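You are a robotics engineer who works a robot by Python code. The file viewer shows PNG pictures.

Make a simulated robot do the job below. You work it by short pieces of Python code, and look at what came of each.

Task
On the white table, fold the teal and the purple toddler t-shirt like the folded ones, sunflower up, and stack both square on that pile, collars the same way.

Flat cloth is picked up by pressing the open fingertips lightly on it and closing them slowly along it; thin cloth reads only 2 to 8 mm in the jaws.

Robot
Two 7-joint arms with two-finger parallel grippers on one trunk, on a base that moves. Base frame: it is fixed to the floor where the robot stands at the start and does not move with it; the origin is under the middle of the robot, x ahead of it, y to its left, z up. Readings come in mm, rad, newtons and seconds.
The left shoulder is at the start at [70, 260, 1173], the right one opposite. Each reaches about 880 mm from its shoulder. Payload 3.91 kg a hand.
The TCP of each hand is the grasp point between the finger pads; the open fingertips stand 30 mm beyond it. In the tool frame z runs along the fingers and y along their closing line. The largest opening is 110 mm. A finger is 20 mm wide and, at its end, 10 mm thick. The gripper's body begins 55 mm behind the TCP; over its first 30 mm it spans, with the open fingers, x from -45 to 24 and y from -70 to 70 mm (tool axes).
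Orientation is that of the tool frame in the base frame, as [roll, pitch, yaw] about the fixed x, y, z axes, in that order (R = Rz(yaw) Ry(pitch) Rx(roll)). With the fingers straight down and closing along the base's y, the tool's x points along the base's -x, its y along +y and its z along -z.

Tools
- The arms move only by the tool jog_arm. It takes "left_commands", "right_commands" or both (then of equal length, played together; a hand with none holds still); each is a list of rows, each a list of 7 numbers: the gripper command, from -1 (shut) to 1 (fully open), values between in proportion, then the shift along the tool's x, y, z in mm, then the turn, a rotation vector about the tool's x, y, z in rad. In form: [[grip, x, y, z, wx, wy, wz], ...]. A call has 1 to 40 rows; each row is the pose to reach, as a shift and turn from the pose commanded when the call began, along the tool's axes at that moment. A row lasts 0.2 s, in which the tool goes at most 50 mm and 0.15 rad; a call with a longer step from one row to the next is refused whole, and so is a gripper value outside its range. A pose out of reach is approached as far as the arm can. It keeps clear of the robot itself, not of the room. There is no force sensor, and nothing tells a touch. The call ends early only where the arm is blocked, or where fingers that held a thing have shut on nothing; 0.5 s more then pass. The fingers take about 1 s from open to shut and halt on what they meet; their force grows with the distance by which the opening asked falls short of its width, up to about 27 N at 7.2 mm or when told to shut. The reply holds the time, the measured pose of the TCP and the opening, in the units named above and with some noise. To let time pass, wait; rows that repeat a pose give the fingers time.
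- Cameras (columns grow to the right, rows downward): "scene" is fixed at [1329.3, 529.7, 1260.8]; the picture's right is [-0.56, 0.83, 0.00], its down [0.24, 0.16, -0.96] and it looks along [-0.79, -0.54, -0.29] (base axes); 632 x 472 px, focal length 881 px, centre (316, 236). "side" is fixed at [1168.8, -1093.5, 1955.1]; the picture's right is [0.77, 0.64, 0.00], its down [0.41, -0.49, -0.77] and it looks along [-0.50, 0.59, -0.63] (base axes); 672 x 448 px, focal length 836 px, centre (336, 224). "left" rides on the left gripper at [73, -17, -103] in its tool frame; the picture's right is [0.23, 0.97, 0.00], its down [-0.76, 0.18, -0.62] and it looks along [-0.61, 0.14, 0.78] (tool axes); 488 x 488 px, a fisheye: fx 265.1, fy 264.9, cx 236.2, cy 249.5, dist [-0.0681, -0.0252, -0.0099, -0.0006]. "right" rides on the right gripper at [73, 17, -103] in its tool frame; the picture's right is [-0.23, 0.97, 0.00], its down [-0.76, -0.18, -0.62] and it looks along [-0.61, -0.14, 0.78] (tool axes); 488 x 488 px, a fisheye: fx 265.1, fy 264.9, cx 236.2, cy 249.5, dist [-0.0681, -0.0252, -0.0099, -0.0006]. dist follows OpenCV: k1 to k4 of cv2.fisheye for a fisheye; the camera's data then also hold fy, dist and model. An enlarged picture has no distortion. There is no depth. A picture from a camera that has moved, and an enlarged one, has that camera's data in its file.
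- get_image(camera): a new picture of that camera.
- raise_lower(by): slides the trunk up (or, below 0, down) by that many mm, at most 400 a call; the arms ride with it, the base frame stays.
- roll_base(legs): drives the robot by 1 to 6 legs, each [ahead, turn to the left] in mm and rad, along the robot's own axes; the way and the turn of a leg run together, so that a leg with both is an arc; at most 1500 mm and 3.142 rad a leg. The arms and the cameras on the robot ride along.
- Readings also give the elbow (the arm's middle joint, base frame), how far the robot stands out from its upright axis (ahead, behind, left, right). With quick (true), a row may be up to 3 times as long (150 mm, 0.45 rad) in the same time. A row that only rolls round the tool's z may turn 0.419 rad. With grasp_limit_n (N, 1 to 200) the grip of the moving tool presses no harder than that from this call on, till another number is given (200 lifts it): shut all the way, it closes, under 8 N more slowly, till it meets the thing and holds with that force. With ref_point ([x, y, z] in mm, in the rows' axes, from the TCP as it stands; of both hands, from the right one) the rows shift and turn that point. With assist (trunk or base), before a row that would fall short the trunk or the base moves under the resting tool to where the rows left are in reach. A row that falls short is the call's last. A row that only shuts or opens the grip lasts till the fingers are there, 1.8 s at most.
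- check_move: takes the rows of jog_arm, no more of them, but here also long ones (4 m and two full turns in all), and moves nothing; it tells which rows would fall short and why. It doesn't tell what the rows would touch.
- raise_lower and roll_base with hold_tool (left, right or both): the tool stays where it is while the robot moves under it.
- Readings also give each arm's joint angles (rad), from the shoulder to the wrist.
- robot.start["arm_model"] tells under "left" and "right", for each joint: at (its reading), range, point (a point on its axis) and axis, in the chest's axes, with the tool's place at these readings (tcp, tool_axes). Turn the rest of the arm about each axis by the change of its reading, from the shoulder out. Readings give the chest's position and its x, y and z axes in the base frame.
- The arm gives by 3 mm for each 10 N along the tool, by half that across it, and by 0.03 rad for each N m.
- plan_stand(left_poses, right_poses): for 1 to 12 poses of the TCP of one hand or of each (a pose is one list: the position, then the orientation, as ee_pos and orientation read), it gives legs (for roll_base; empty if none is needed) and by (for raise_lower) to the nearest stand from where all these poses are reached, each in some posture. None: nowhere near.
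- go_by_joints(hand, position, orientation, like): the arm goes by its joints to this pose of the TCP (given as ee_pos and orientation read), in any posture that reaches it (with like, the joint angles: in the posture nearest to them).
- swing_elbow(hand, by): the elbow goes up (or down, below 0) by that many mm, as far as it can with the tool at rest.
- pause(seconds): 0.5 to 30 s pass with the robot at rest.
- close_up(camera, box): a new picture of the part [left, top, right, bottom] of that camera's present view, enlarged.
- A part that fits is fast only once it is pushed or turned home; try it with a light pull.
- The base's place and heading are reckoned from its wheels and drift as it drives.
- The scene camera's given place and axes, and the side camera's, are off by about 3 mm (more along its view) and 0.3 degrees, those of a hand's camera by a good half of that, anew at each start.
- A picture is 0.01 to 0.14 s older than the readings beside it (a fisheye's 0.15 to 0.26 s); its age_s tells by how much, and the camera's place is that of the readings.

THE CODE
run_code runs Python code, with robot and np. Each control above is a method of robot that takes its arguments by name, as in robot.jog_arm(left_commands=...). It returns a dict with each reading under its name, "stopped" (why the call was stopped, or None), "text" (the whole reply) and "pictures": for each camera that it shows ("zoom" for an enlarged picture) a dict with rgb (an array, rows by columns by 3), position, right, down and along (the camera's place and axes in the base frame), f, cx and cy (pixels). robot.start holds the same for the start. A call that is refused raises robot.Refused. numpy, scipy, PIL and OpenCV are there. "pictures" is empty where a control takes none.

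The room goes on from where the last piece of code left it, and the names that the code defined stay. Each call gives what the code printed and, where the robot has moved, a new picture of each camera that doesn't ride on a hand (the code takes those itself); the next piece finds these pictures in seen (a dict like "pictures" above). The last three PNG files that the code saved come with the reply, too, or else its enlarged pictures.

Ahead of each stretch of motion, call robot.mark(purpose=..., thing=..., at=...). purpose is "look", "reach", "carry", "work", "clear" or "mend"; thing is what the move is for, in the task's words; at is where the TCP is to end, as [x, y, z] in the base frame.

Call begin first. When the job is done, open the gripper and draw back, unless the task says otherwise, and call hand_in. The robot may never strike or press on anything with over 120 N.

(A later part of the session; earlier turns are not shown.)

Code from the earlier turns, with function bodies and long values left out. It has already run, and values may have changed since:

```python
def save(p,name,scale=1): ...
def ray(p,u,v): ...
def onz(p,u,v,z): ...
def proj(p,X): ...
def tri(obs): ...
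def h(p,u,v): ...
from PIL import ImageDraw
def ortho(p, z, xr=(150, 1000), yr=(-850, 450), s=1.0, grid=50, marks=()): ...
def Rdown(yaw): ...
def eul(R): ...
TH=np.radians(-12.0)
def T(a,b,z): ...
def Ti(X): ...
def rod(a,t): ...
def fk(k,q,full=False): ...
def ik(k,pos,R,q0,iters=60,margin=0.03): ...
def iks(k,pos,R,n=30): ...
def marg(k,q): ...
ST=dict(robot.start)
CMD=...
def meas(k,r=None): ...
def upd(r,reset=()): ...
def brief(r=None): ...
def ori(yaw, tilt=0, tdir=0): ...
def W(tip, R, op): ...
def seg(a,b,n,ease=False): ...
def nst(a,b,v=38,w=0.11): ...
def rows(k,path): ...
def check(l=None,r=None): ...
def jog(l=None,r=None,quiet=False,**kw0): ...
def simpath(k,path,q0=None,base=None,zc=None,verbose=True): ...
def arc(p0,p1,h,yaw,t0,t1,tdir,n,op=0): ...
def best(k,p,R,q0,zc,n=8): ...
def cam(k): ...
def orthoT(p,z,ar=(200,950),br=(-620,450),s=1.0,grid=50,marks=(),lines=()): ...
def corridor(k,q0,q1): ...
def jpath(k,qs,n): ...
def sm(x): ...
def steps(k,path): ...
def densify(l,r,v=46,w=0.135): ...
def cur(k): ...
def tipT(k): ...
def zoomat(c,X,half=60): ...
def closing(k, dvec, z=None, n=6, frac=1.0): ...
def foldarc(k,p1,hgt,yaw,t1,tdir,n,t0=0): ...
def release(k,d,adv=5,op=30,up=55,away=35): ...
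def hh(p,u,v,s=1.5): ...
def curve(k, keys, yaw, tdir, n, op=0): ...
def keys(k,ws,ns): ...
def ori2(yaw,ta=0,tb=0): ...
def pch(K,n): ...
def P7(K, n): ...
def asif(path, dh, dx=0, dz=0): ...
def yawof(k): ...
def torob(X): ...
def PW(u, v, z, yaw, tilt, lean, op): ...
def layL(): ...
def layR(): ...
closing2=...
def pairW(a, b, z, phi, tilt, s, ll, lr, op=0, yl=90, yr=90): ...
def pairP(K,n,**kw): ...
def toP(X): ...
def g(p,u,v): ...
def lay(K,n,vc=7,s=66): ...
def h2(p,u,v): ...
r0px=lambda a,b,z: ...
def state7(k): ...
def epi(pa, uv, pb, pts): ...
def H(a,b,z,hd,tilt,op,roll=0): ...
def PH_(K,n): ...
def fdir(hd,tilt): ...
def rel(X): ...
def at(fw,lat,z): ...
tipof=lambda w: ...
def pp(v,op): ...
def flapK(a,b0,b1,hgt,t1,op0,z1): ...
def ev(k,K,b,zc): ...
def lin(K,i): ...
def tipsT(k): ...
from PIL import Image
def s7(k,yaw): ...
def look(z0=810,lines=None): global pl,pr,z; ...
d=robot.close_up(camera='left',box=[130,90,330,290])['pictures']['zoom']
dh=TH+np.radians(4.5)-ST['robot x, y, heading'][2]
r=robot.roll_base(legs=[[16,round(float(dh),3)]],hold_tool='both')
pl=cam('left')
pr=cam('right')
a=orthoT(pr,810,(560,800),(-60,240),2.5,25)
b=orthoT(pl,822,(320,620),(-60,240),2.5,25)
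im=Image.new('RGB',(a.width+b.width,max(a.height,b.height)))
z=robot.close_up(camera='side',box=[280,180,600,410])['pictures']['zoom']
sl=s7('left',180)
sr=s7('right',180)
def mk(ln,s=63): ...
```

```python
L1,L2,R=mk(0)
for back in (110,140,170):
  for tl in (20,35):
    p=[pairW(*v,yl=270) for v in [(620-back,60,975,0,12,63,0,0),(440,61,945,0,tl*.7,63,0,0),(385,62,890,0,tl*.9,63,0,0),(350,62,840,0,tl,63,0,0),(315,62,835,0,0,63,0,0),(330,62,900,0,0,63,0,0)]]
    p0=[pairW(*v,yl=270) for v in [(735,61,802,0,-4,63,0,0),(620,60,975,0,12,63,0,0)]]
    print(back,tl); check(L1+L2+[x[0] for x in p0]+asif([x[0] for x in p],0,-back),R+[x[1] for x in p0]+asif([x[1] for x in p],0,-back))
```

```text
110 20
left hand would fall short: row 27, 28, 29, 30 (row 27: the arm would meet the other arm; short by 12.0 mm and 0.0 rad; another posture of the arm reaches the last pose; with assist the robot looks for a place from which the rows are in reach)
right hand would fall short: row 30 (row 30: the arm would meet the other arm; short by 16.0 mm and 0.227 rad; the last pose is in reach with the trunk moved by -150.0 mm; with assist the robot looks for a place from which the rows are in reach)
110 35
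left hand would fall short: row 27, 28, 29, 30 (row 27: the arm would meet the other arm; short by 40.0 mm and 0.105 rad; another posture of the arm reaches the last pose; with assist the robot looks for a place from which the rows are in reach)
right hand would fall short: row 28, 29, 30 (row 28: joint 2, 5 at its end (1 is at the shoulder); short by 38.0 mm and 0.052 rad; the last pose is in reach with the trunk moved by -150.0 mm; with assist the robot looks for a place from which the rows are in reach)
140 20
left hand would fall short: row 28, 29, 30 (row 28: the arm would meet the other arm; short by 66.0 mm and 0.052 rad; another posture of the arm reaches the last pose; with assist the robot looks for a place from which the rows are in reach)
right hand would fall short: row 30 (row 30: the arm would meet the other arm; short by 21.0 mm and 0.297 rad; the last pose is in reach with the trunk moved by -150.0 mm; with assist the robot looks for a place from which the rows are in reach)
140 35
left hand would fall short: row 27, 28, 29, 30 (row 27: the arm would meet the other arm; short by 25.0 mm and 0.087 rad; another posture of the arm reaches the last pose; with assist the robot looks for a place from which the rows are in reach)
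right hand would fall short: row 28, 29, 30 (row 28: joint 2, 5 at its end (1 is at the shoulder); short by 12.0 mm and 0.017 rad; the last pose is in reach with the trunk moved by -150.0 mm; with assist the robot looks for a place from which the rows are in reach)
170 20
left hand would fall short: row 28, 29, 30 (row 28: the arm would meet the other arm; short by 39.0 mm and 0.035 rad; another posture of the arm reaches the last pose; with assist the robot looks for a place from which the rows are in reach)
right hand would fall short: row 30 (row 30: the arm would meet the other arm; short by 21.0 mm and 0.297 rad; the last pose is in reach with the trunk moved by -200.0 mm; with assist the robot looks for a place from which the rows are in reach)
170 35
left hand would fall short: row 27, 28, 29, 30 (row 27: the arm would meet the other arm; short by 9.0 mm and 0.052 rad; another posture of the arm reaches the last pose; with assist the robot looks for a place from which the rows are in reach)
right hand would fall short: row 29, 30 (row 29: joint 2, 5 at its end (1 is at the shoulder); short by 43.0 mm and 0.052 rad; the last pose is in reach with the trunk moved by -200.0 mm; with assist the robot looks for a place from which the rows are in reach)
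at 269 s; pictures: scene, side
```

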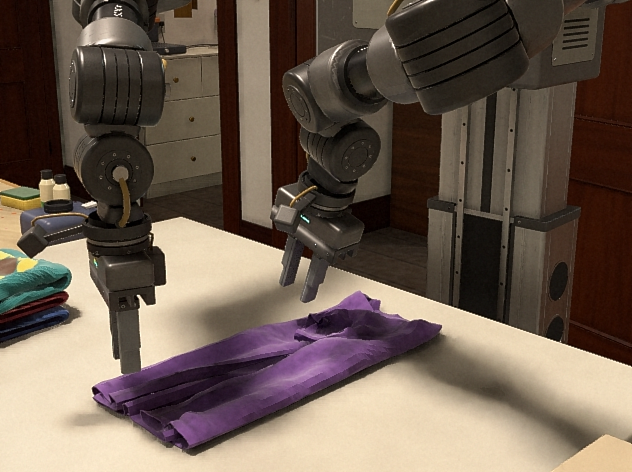

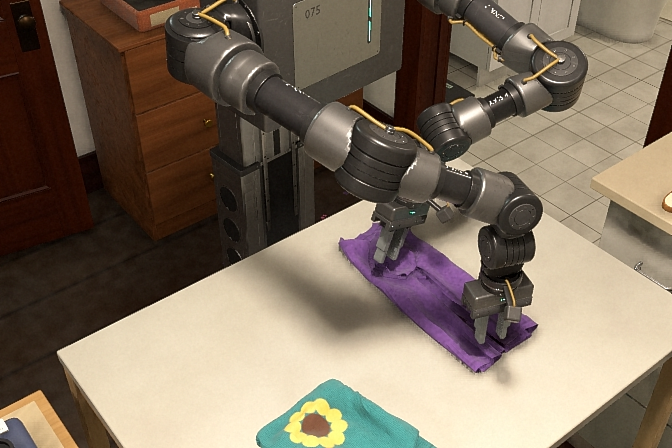

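```python
import io,contextlib
def qcheck(l,r):
    with contextlib.redirect_stdout(io.StringIO()): t=check(l,r)
    return 'OK' if 'every row' in t else ' | '.join(x[:150] for x in t.split('\n'))
hd=ST['robot x, y, heading'][2]-TH
for ln in (2,4,6):
  L1,L2,R=mk(ln); Lp=(L1+L2)[1::2]+[L2[-1]]; Rp=R[1::2]+[R[-1]]
  for back in (180,230):
    for tl in (20,35):
      a1=665; 
      p0=[pairW(*v,yl=270) for v in [(735,61,802,0,-4,63,ln,ln),(710,62,880,0,2,63,ln,ln),(a1,66,945,0,8,63,ln,ln)]]
      p=[pairW(*v,yl=270) for v in [(a1-back,66-back*np.sin(hd),945,0,8,63,ln,ln),(405,58,915,0,tl*.6,63,ln,ln),(372,61,875,0,tl*.85,63,ln,ln),(350,62,840,0,tl,63,ln,ln),(335,62,838,0,tl*.5,63,ln,ln),(315,62,835,0,0,63,ln,ln),(330,62,900,0,0,63,ln,ln)]]
      print(ln,back,tl,qcheck(Lp+[x[0] for x in p0]+asif([x[0] for x in p],0,-back),Rp+[x[1] for x in p0]+asif([x[1] for x in p],0,-back)))
```

```text
2 180 20 left hand would fall short: row 19 (row 19: the arm would meet the other arm; short by 21.0 mm and 0.035 rad; another posture of the arm reaches the l
2 180 35 left hand would fall short: row 18, 19, 20 (row 18: the arm would meet the other arm; short by 44.0 mm and 0.14 rad; another posture of the arm reache | right hand would fall short: row 19, 20, 21 (row 19: joint 2, 5 at its end (1 is at the shoulder); short by 20.0 mm and 0.052 rad; the last pose is in
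2 230 20 OK
2 230 35 left hand would fall short: row 18, 19, 20 (row 18: the arm would meet the other arm; short by 7.0 mm and 0.017 rad; another posture of the arm reache
4 180 20 OK
4 180 35 left hand would fall short: row 18, 19, 20 (row 18: the arm would meet the other arm; short by 18.0 mm and 0.052 rad; another posture of the arm reach | right hand would fall short: row 19, 20 (row 19: joint 2, 5 at its end (1 is at the shoulder); short by 16.0 mm and 0.035 rad; the last pose is in rea
4 230 20 OK
4 230 35 OK
6 180 20 OK
6 180 35 left hand would fall short: row 19, 20 (row 19: the arm would meet the other arm; short by 38.0 mm and 0.087 rad; another posture of the arm reaches t | right hand would fall short: row 19 (row 19: joint 2, 5 at its end (1 is at the shoulder); short by 12.0 mm and 0.035 rad; the last pose is in reach w
6 230 20 OK
6 230 35 OK
at 269 s; pictures: scene, side
```

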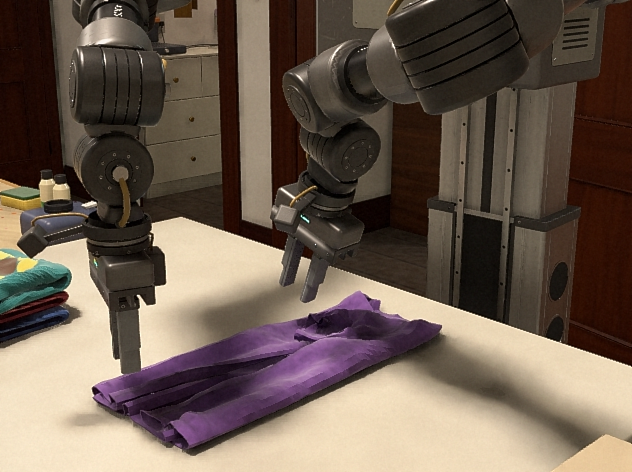

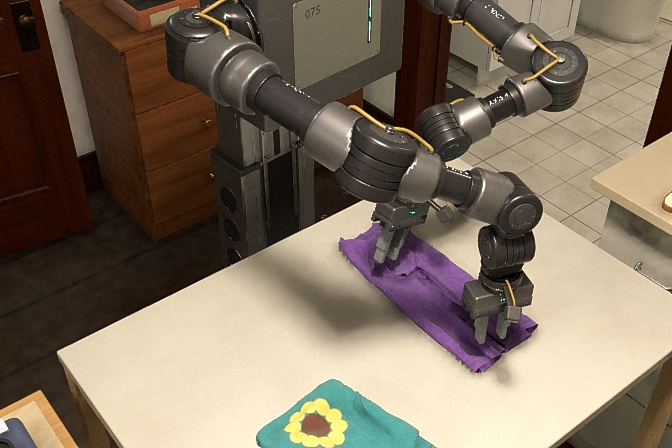

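```python
p=seen['side']
for u,v in ((155,240),(364,150),(0,255),(90,205),(410,168)):
    X=onz(p,u,v,0); print((u,v),X.round(0),Ti(X).round(0))
print([k for k in ST.keys()]); print({k:ST[k] for k in ST if 'stand' in k or 'out' in k})
```

```text
(155, 240) [-805.  250.    0.] [-839.   77.    0.]
(364, 150) [-583. 1184.   -0.] [-816. 1037.   -0.]
(0, 255) [-1162.  -155.     0.] [-1104.  -393.     0.]
(90, 205) [-1152.   227.     0.] [-1174.   -17.     0.]
(410, 168) [-362. 1202.    0.] [-604. 1100.    0.]
['stopped', 'text', 't', 'left_ee_pos', 'left_orientation', 'left_opening', 'left_joint angles', 'left_elbow', 'right_ee_pos', 'right_orientation', 'right_opening', 'right_joint angles', 'right_elbow', 'trunk travel left (down, up)', 'robot x, y, heading', 'stands out', 'chest position', 'chest axes', 'pictures', 'arm_model', "left joints allow a turn about the tool's z of", "right joints allow a turn about the tool's z of"]
{'stands out': [670.0, 280.0, 330.0, 320.0], "left joints allow a turn about the tool's z of": [3.142, -3.142], "right joints allow a turn about the tool's z of": [2.967, -3.316]}
at 269 s; pictures: none, as the robot has not moved
```

```python
ln=4; s=63
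L1=P7([sl,(456,14,850,184,0,-14,16),(449,19,826,184,0,-8,12),(448,19,810,184,0,-6,12)],7)
L2=P7([(448,19,810,184,0,-6,12),(456,28,850,198,0,-6,16),(530,85,872,219,0,-ln,28),(630,130,870,240,-1,-ln,40),(715,134,858,260,-3,-ln,46),(746,61+s,838,270,-4,-ln,46)],16)
R=P7(lin([sr,(745,8,852,0,-1,ln*.4,36),(750,0,846,0,-3,ln*.8,44),(751,61-s,838,90,-4,ln,46)],3),23)
print(steps('left',L1+L2).max(0),steps('right',R).max(0)); t=check(L1+L2,R)
if 'every row' in t:
    robot.mark(purpose='work',thing='purple t-shirt, pat the cuff flat',at=T(448,22,840).round().tolist())
    jog(L1,R[:7])
    robot.mark(purpose='reach',thing='purple t-shirt, hem corners',at=T(748,126,868).round().tolist())
    jog(L2,R[7:])
    pl=cam('left'); pr=cam('right')
    a=orthoT(pl,808,(660,800),(30,190),3.5,25,marks=tipsT('left')); b=orthoT(pr,808,(660,800),(-70,90),3.5,25,marks=tipsT('right'))
    im=Image.new('RGB',(a.width+b.width,max(a.height,b.height))); im.paste(a,(0,0)); im.paste(b,(a.width,0)); im.save('o.png')
    save(robot.close_up(camera='scene',box=[60,240,520,472])['pictures']['zoom'],'z.png',2)
    z=robot.close_up(camera='side',box=[280,180,600,410])['pictures']['zoom']
    orthoT(z,810,(280,800),(-220,340),1.6,50,lines=[[(300,-24),(780,-24)],[(300,148),(780,148)]]).save('o1.png')
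```

```text
[36.71  0.12] [2.3  0.05]
every row is in reach
t=270.8 stopped=None
 left tip(T)=[447.8  19.1 810.5] err=[-0.2  0.2  0.5] open=11.5 q=[ 1.27 -0.13 -2.05  1.9  -1.13 -0.46  0.4 ]
 right tip(T)=[744.6   8.7 851.8] err=[ 0.  -0.2 -0.2] open=36.4 q=[ 1.41  0.01 -1.91  1.   -1.18  0.06  0.25]
 base [160.1, -10.1, -0.124] chest [158.5, -10.5, 1304.0]
t=274.6 stopped=None
 left tip(T)=[746.1 123.9 838. ] err=[ 0.  -0.1 -0.1] open=46.5 q=[ 1.36 -0.09 -1.92  0.7  -1.2   0.2   0.76]
 right tip(T)=[750.6  -1.5 838. ] err=[-0.3  0.6  0. ] open=46.4 q=[ 1.31  0.03 -1.7   0.82 -1.28  0.    0.89]
 base [160.1, -10.1, -0.124] chest [158.5, -10.2, 1304.1]
at 275 s; pictures: scene, side, o.png, z.png, o1.png
```

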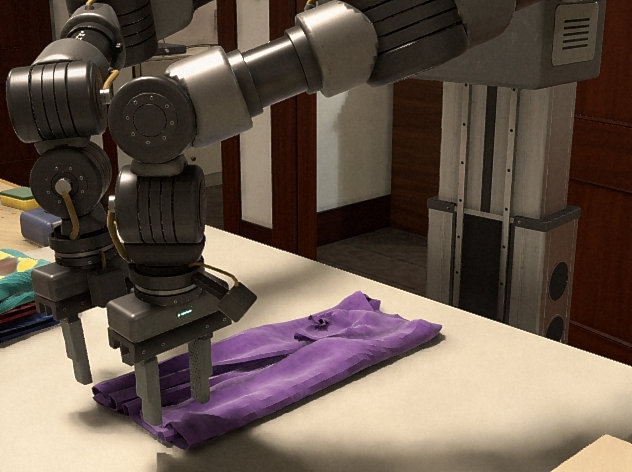

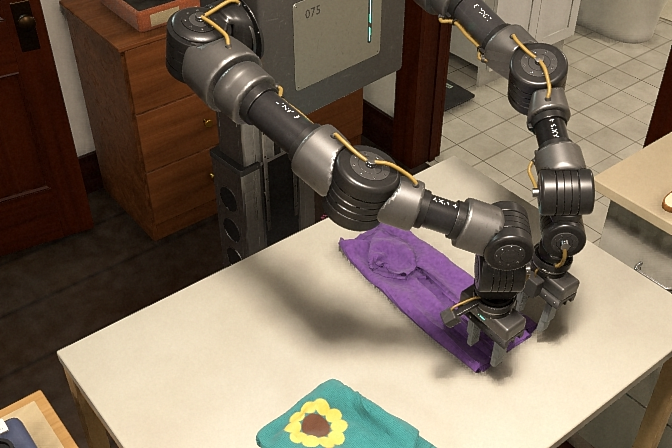

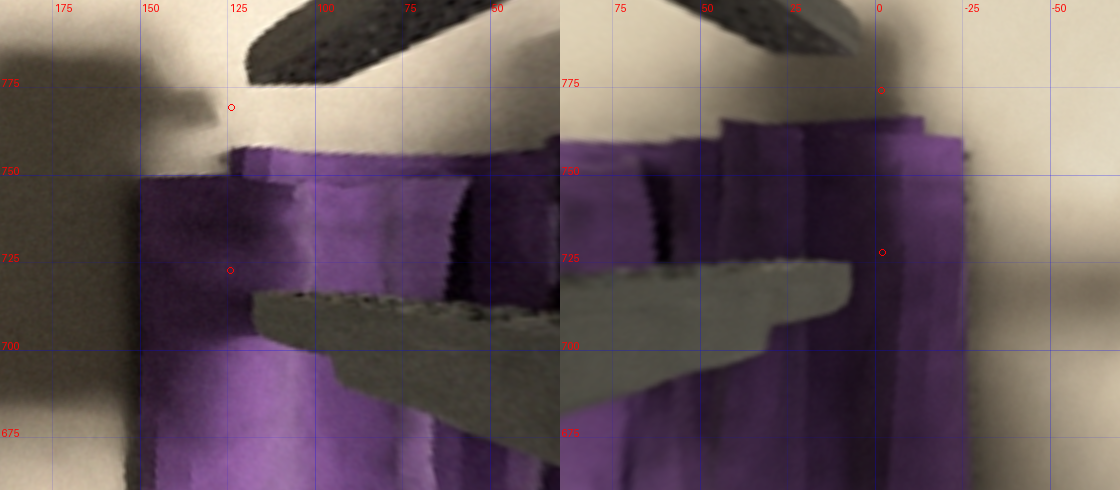

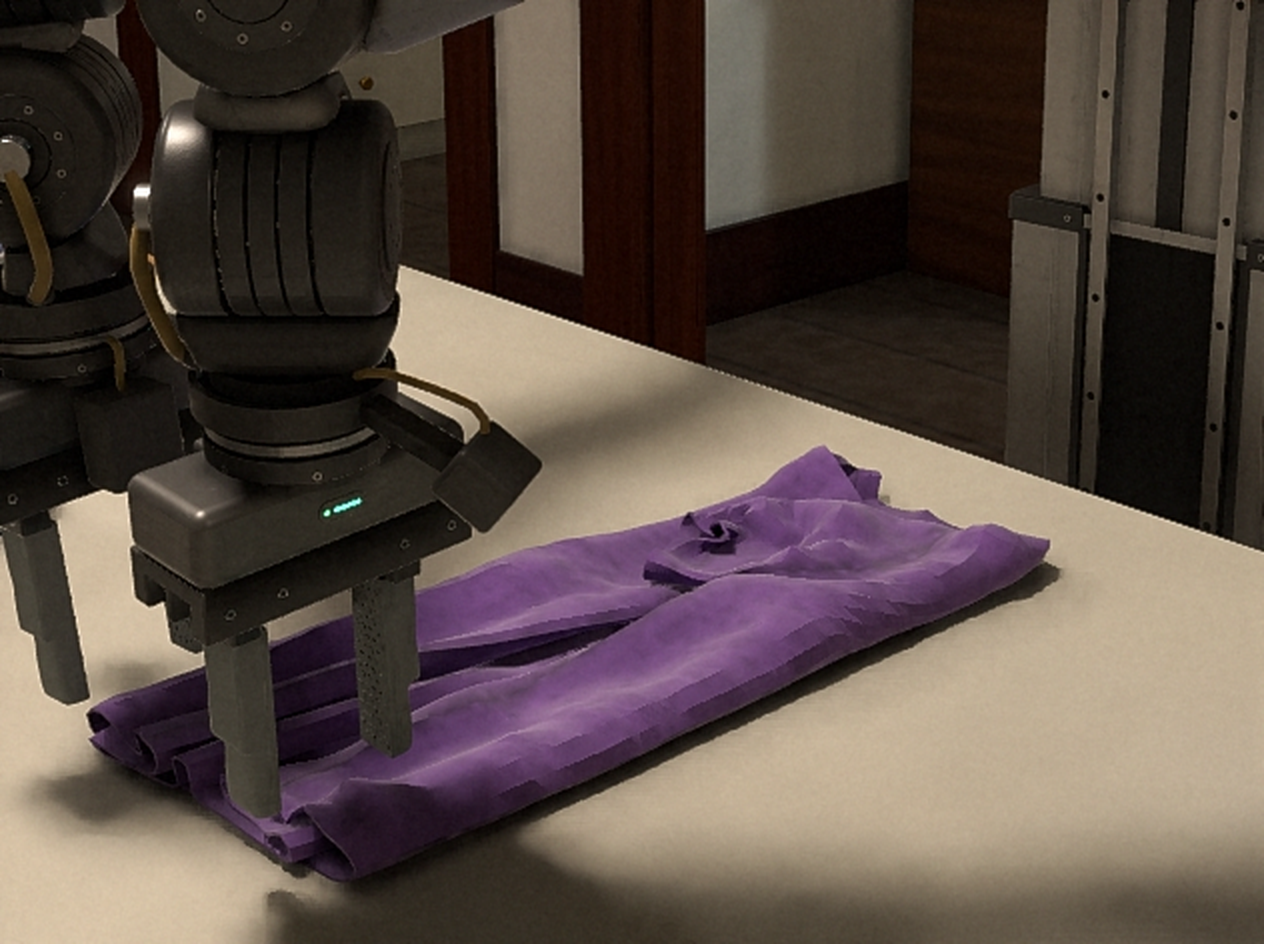

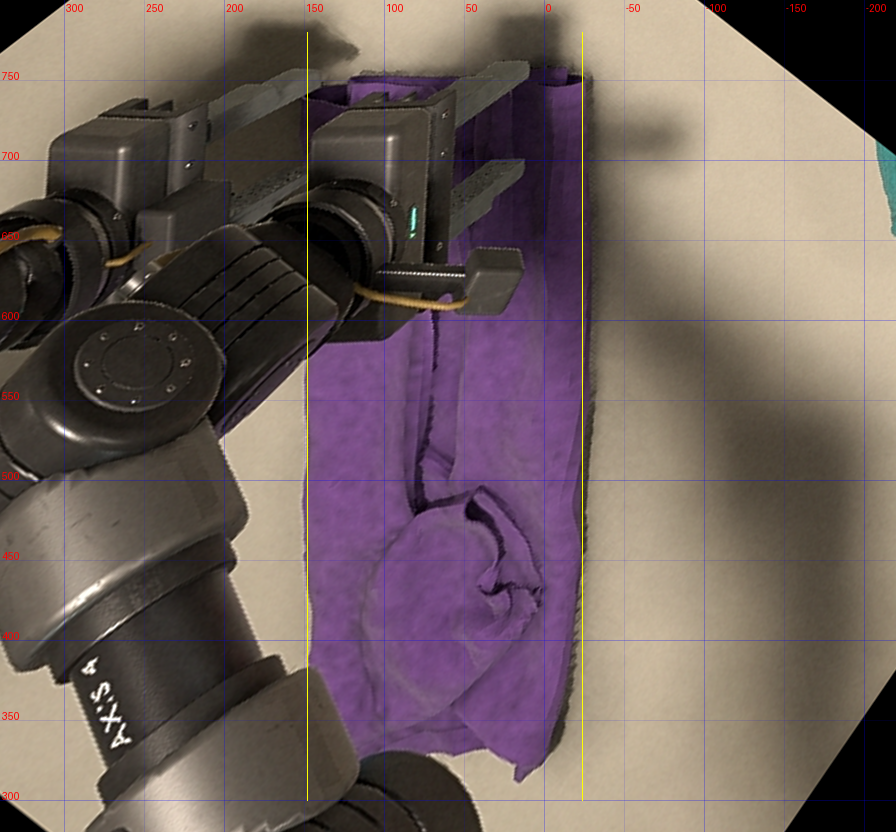

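```python
ln=5
def hp(a,b,z,tl,op,side):
    return pairW(a,b,z,0,tl,0,ln,ln,op,yl=270)[side]
L=keys('left',[hp(740,118,820,-4,44,0),hp(740,118,801,-4,44,0)],[2,4])
R=keys('right',[hp(748,-3,820,-4,44,1),hp(748,-3,801,-4,44,1)],[2,4])
t=check(L,R)
if 'every row' in t:
    robot.mark(purpose='reach',thing='purple t-shirt, hem corners',at=T(725,120,832).round().tolist())
    jog(L,R)
    jog(closing2('left',(-1,0),802,end=8),closing2('right',(-1,0),802,end=8))
    save(zoomat('scene',T(735,70,812),70),'b.png')
    c=robot.close_up(camera='left',box=[150,100,330,280])['pictures']['zoom']; d=robot.close_up(camera='right',box=[140,100,320,280])['pictures']['zoom']
    Image.fromarray(np.hstack([c['rgb'],d['rgb']])).save('h.png')
    save(zoomat('side',T(735,40,812),50),'a.png')
```

```text
every row is in reach
t=276.2 stopped=None
 left tip(T)=[740.1 118.  802.7] err=[-0.  -0.2  1.7] open=43.6 q=[ 1.29 -0.13 -1.95  0.6  -1.14  0.22  0.73]
 right tip(T)=[748.1  -2.7 803.2] err=[0.1 0.3 2.2] open=43.4 q=[ 1.25  0.   -1.73  0.73 -1.21  0.01  0.82]
 base [160.1, -10.1, -0.124] chest [157.5, -10.1, 1304.3]
t=282.9 stopped=None
 left tip(T)=[722.6 117.7 803.3] err=[ 0.5 -0.4  1.3] open=7.3 q=[ 1.29 -0.05 -1.88  0.8  -1.15  0.11  0.81]
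 right tip(T)=[730.8  -2.2 804.4] err=[0.9 0.7 2.4] open=4.5 q=[ 1.24  0.06 -1.7   0.88 -1.23 -0.06  0.9 ]
 base [160.1, -10.1, -0.124] chest [158.0, -10.4, 1304.1]
at 283 s; pictures: scene, side, b.png, h.png, a.png
```

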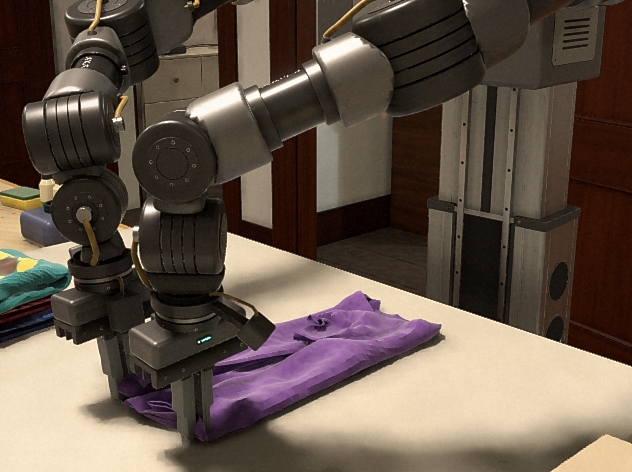

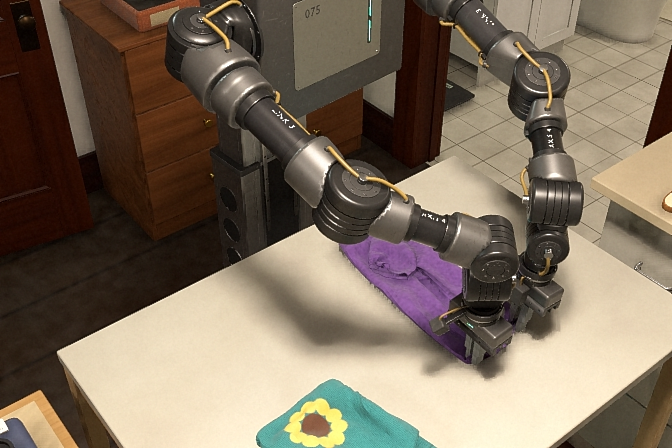

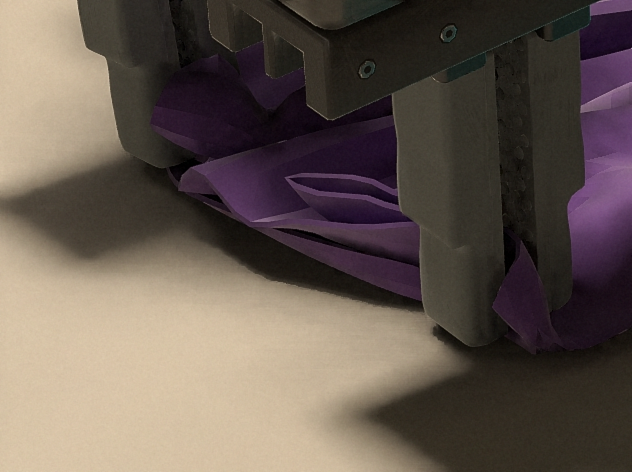

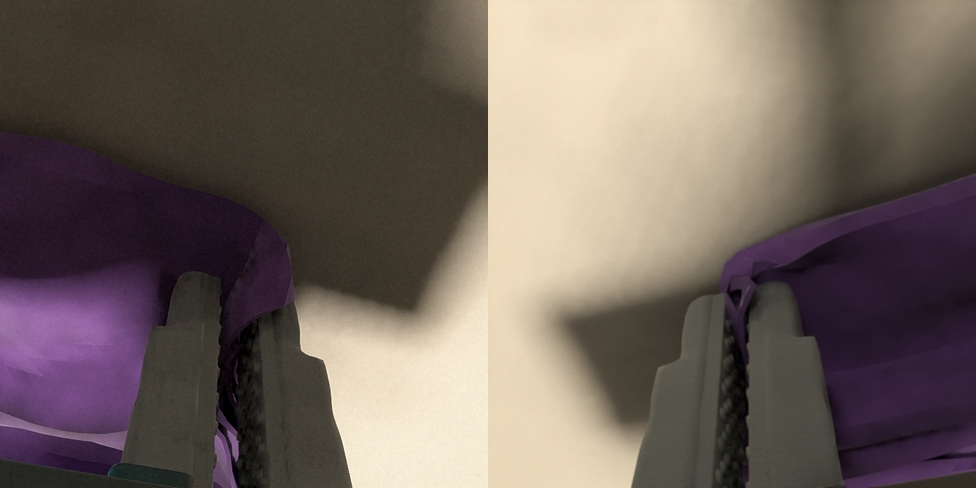

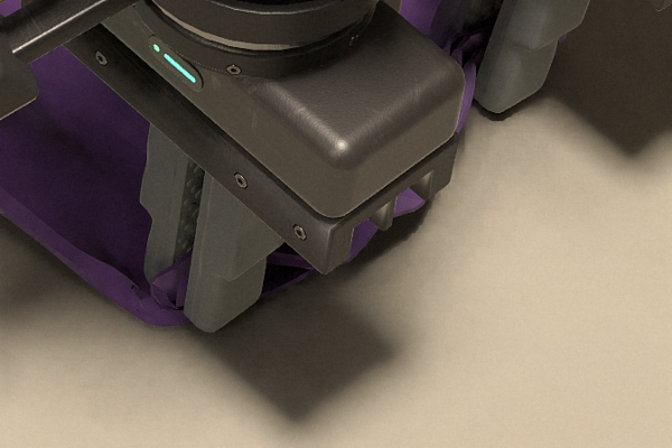

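```python
def pair2(K,n):
    # keys: a,b,z,tilt,skew(left ahead of middle),op
    V=pch(K,n)
    return [hp(a+sk,b+60.5,z,tl,op,0) for a,b,z,tl,sk,op in V],[hp(a-sk,b-60.5,z,tl,op,1) for a,b,z,tl,sk,op in V]
L,R=pair2([(726,57.5,803,-4,-4,0),(718,58,850,-3,-4,0),(692,59,908,1,-3,0),(648,60,948,6,-2,0)],10)
print(steps('left',L).max(0),steps('right',R).max(0)); t=check(L,R)
if 'every row' in t:
    robot.mark(purpose='work',thing='purple t-shirt, fold the hem up to the collar',at=T(377,120,865).round().tolist())
    jog(L,R)
    save(robot.close_up(camera='scene',box=[60,140,520,472])['pictures']['zoom'],'z0.png',1.5)
    if min(ST['left_opening'],ST['right_opening'])>1.5:
        r=robot.roll_base(legs=[[-215,0.025]]); upd(r,('left','right')); brief()
        print(Ti(np.array(ST['robot x, y, heading'][:2]+[0])), np.degrees(ST['robot x, y, heading'][2]-TH), np.round(state7('left'),1),np.round(state7('right'),1))
        save(robot.close_up(camera='scene',box=[160,140,520,472])['pictures']['zoom'],'z.png',1.5)
        z=robot.close_up(camera='side',box=[280,130,600,360])['pictures']['zoom']; save(z,'a.png',1.5)
```

```text
[20.32  0.03] [20.69  0.03]
every row is in reach
t=286.1 stopped=None
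 left tip(T)=[646.2 120.8 948.1] err=[0.3 0.2 0.1] open=3.6 q=[ 1.58  0.21 -1.82  1.78 -1.23 -0.14  1.47]
 right tip(T)=[649.7   0.5 948.7] err=[0.  0.9 0.7] open=4.3 q=[ 1.61  0.21 -1.86  1.83 -1.21 -0.15  1.68]
 base [160.1, -10.1, -0.124] chest [159.0, -10.6, 1304.1]
t=288.2 stopped=None
 left tip(T)=[424.4 110.  949.2] err=[0. 0. 0.] open=3.6 q=[ 1.58  0.21 -1.82  1.78 -1.23 -0.14  1.47]
 right tip(T)=[430.5 -10.2 949.9] err=[0. 0. 0.] open=4.3 q=[ 1.61  0.21 -1.86  1.83 -1.21 -0.15  1.68]
 base [-58.3, 14.4, -0.105] chest [-61.1, 14.5, 1304.2]
[-60.02   1.96   0.  ] 5.983943151126358 [424.4 110.  949.2 -88.9   6.3  -4.9   0. ] [430.5 -10.2 949.9  91.5   6.    5.3   0. ]
at 288 s; pictures: scene, side, z0.png, z.png, a.png
```

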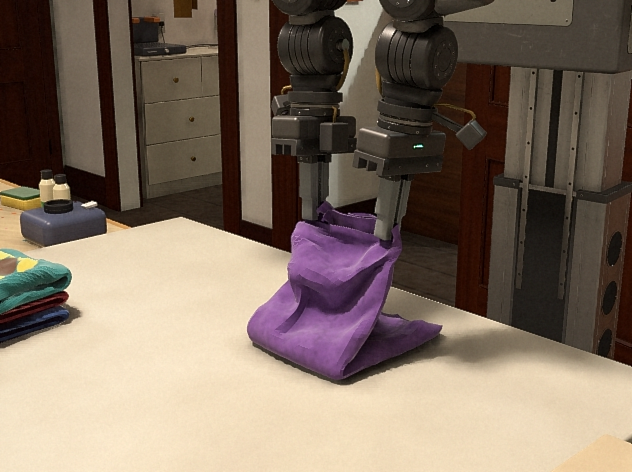

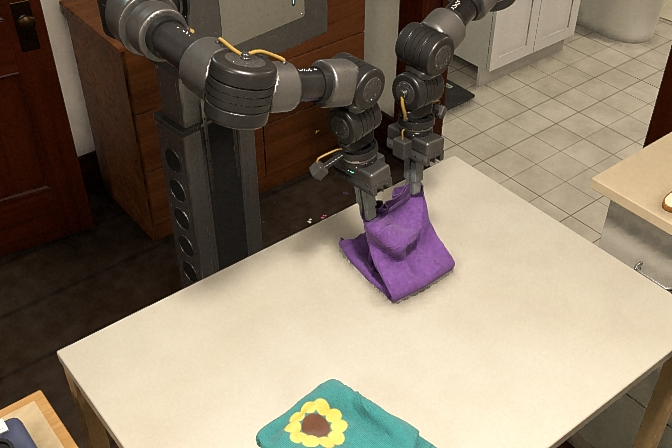

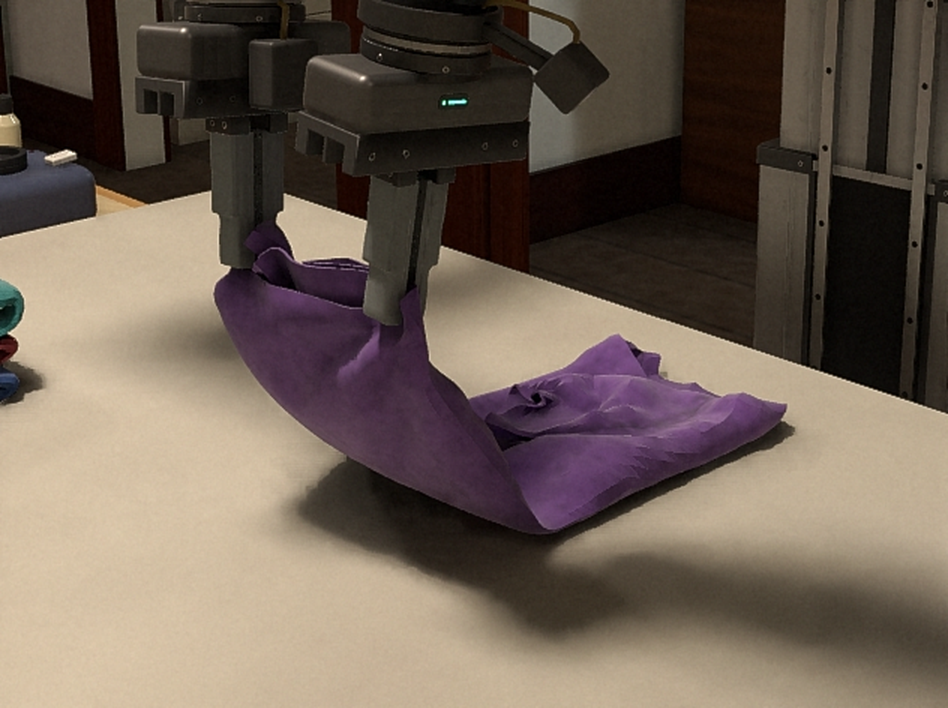

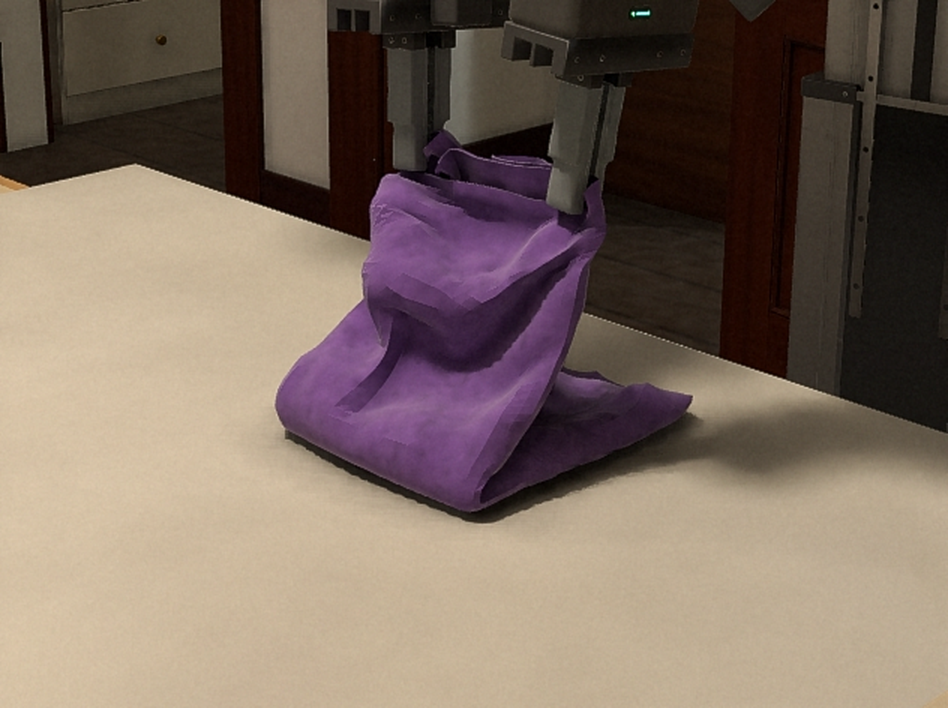

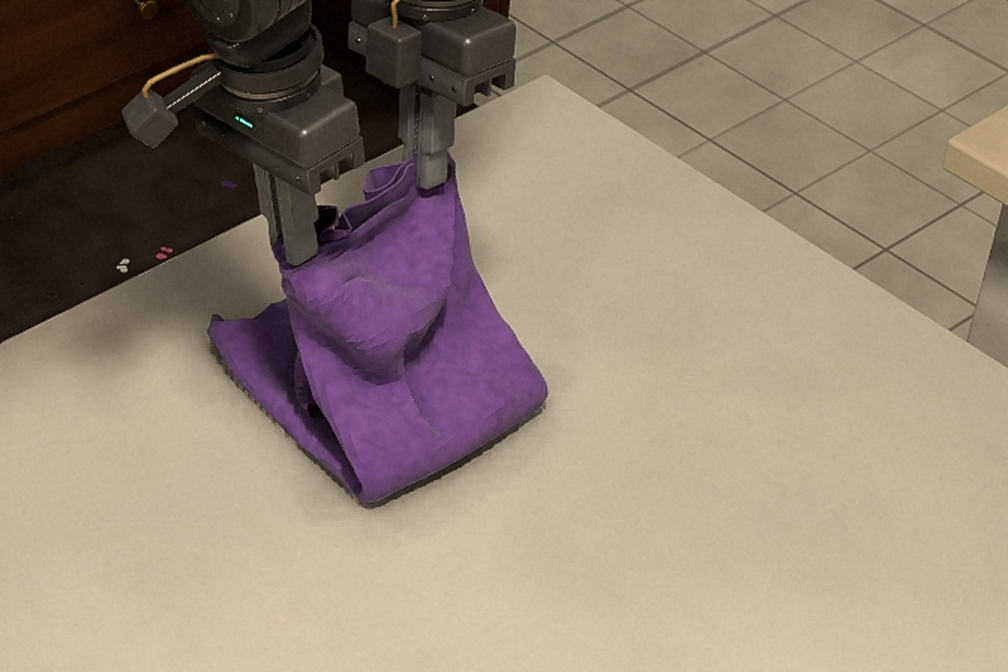

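```python
a=zoomat('side',T(440,50,930),55); b=zoomat('scene',T(440,50,925),80)
def dots(p,pts):
    im=Image.fromarray(p['rgb'].copy()); d=ImageDraw.Draw(im)
    for X in pts:
        u,v=proj(p,X); d.ellipse([u-3,v-3,u+3,v+3],outline=(255,255,0))
    return im
def corners(k):
    t=CMD[k][0]+30*CMD[k][1][:,2]; R_=CMD[k][1]; o=ST[k+'_opening']/2+10
    return [t+sx*10*R_[:,0]+sy*o*R_[:,1] for sx in (-1,1) for sy in (-1,1)]
dots(a,corners('left')+corners('right')).resize((1008,672)).save('a.png'); dots(b,corners('left')+corners('right')).resize((948,708)).save('b.png')
pl=cam('left'); pr=cam('right'); Image.fromarray(np.hstack([pl['rgb'],pr['rgb']])).save('h.png')
```

```text
at 288 s; pictures: a.png, b.png, h.png
```

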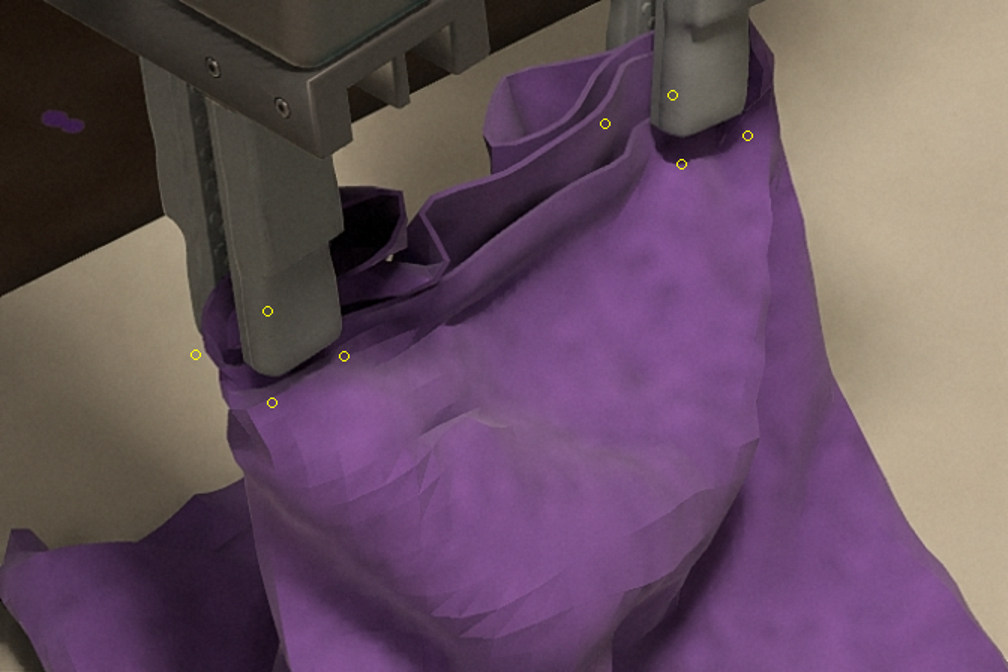

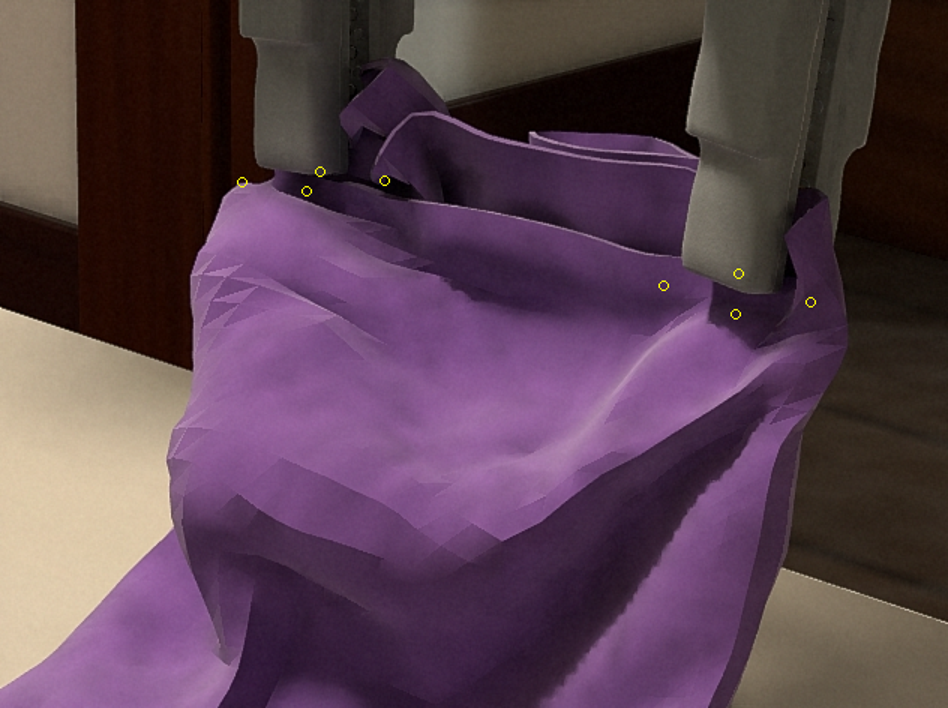

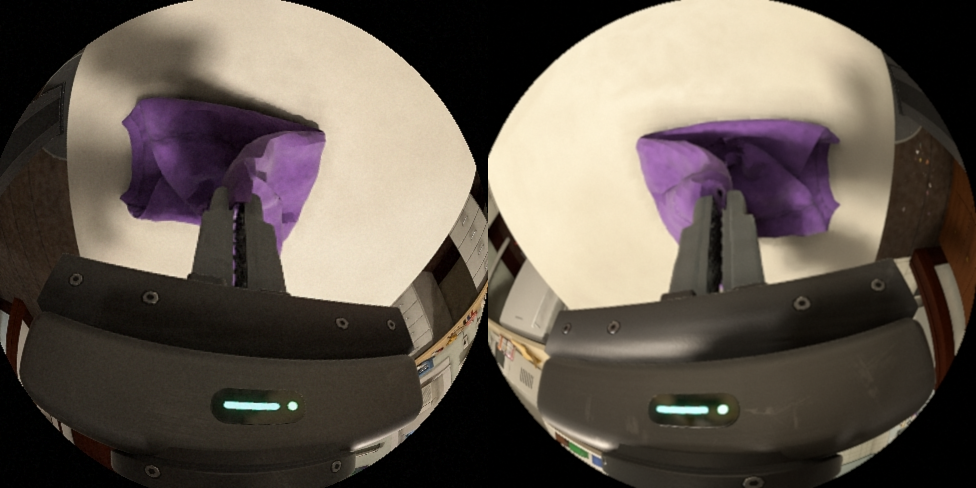

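```python
a=orthoT(pl,810,(280,600),(-80,200),2.5,25,marks=[tipT('left'),tipT('right')]); b=orthoT(pr,810,(280,600),(-80,200),2.5,25,marks=[tipT('left'),tipT('right')])
im=Image.new('RGB',(a.width+b.width,max(a.height,b.height))); im.paste(a,(0,0)); im.paste(b,(a.width,0)); im.point(lambda v:min(255,int(255*(v/255)**0.7))).save('o.png')
```

```text
at 288 s; pictures: o.png
```

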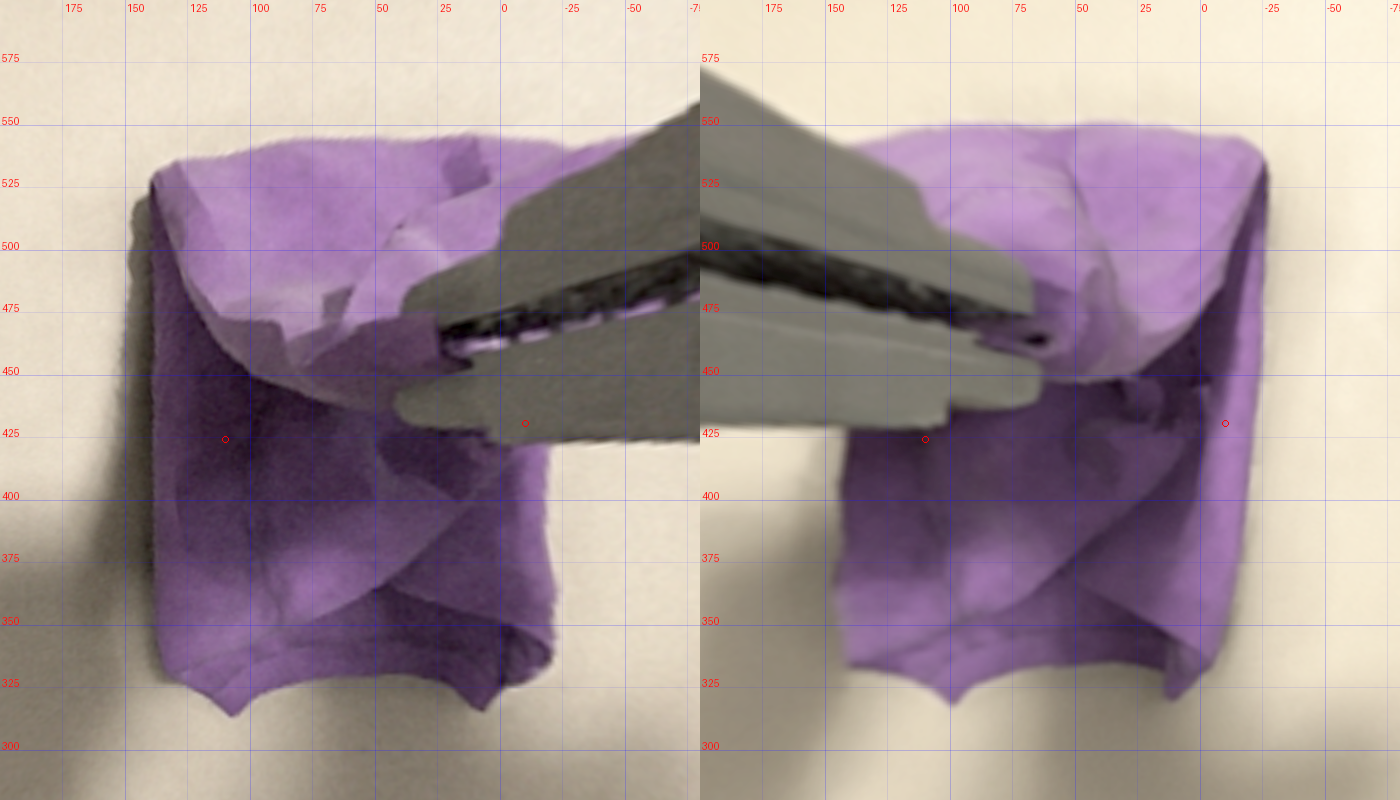

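```python
L,R=pair2([(427.5,50,949.5,6,-3,0),(389,53,914,17,0,0),(362,55,872,27,2,0),(349,55,832,34,3,0)],11)
print(steps('left',L).max(0),steps('right',R).max(0)); t=check(L,R)
def look2(ar=(280,600),z0=820):
    global pl,pr
    pl=cam('left'); pr=cam('right')
    a=orthoT(pl,z0,ar,(-80,200),2.5,25,marks=[tipT('left'),tipT('right')]); b=orthoT(pr,z0,ar,(-80,200),2.5,25,marks=[tipT('left'),tipT('right')])
    im=Image.new('RGB',(a.width+b.width,max(a.height,b.height))); im.paste(a,(0,0)); im.paste(b,(a.width,0)); im.point(lambda v:min(255,int(255*(v/255)**0.7))).save('o.png')
    save(zoomat('scene',T(430,60,830),120),'b.png',1.5); save(zoomat('side',T(430,60,825),80),'a.png',1.5)
if 'every row' in t:
    robot.mark(purpose='work',thing='purple t-shirt, fold the hem up to the collar',at=T(335,118,857).round().tolist())
    jog(L,R); look2()
```

```text
[15.21  0.06] [17.24  0.06]
every row is in reach
t=291.6 stopped=None
 left tip(T)=[352.2 115.8 831. ] err=[ 0.4  0.3 -1. ] open=3.6 q=[ 1.27  0.11 -2.14  2.04 -1.24 -1.13  1.85]
 right tip(T)=[348.1  -5.7 831.1] err=[ 2.2 -0.7 -0.8] open=4.2 q=[ 1.38 -0.26 -2.37  1.99 -1.43 -0.92  2.58]
 base [-58.2, 14.4, -0.105] chest [-58.9, 14.4, 1304.1]
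at 292 s; pictures: scene, side, o.png, b.png, a.png
```

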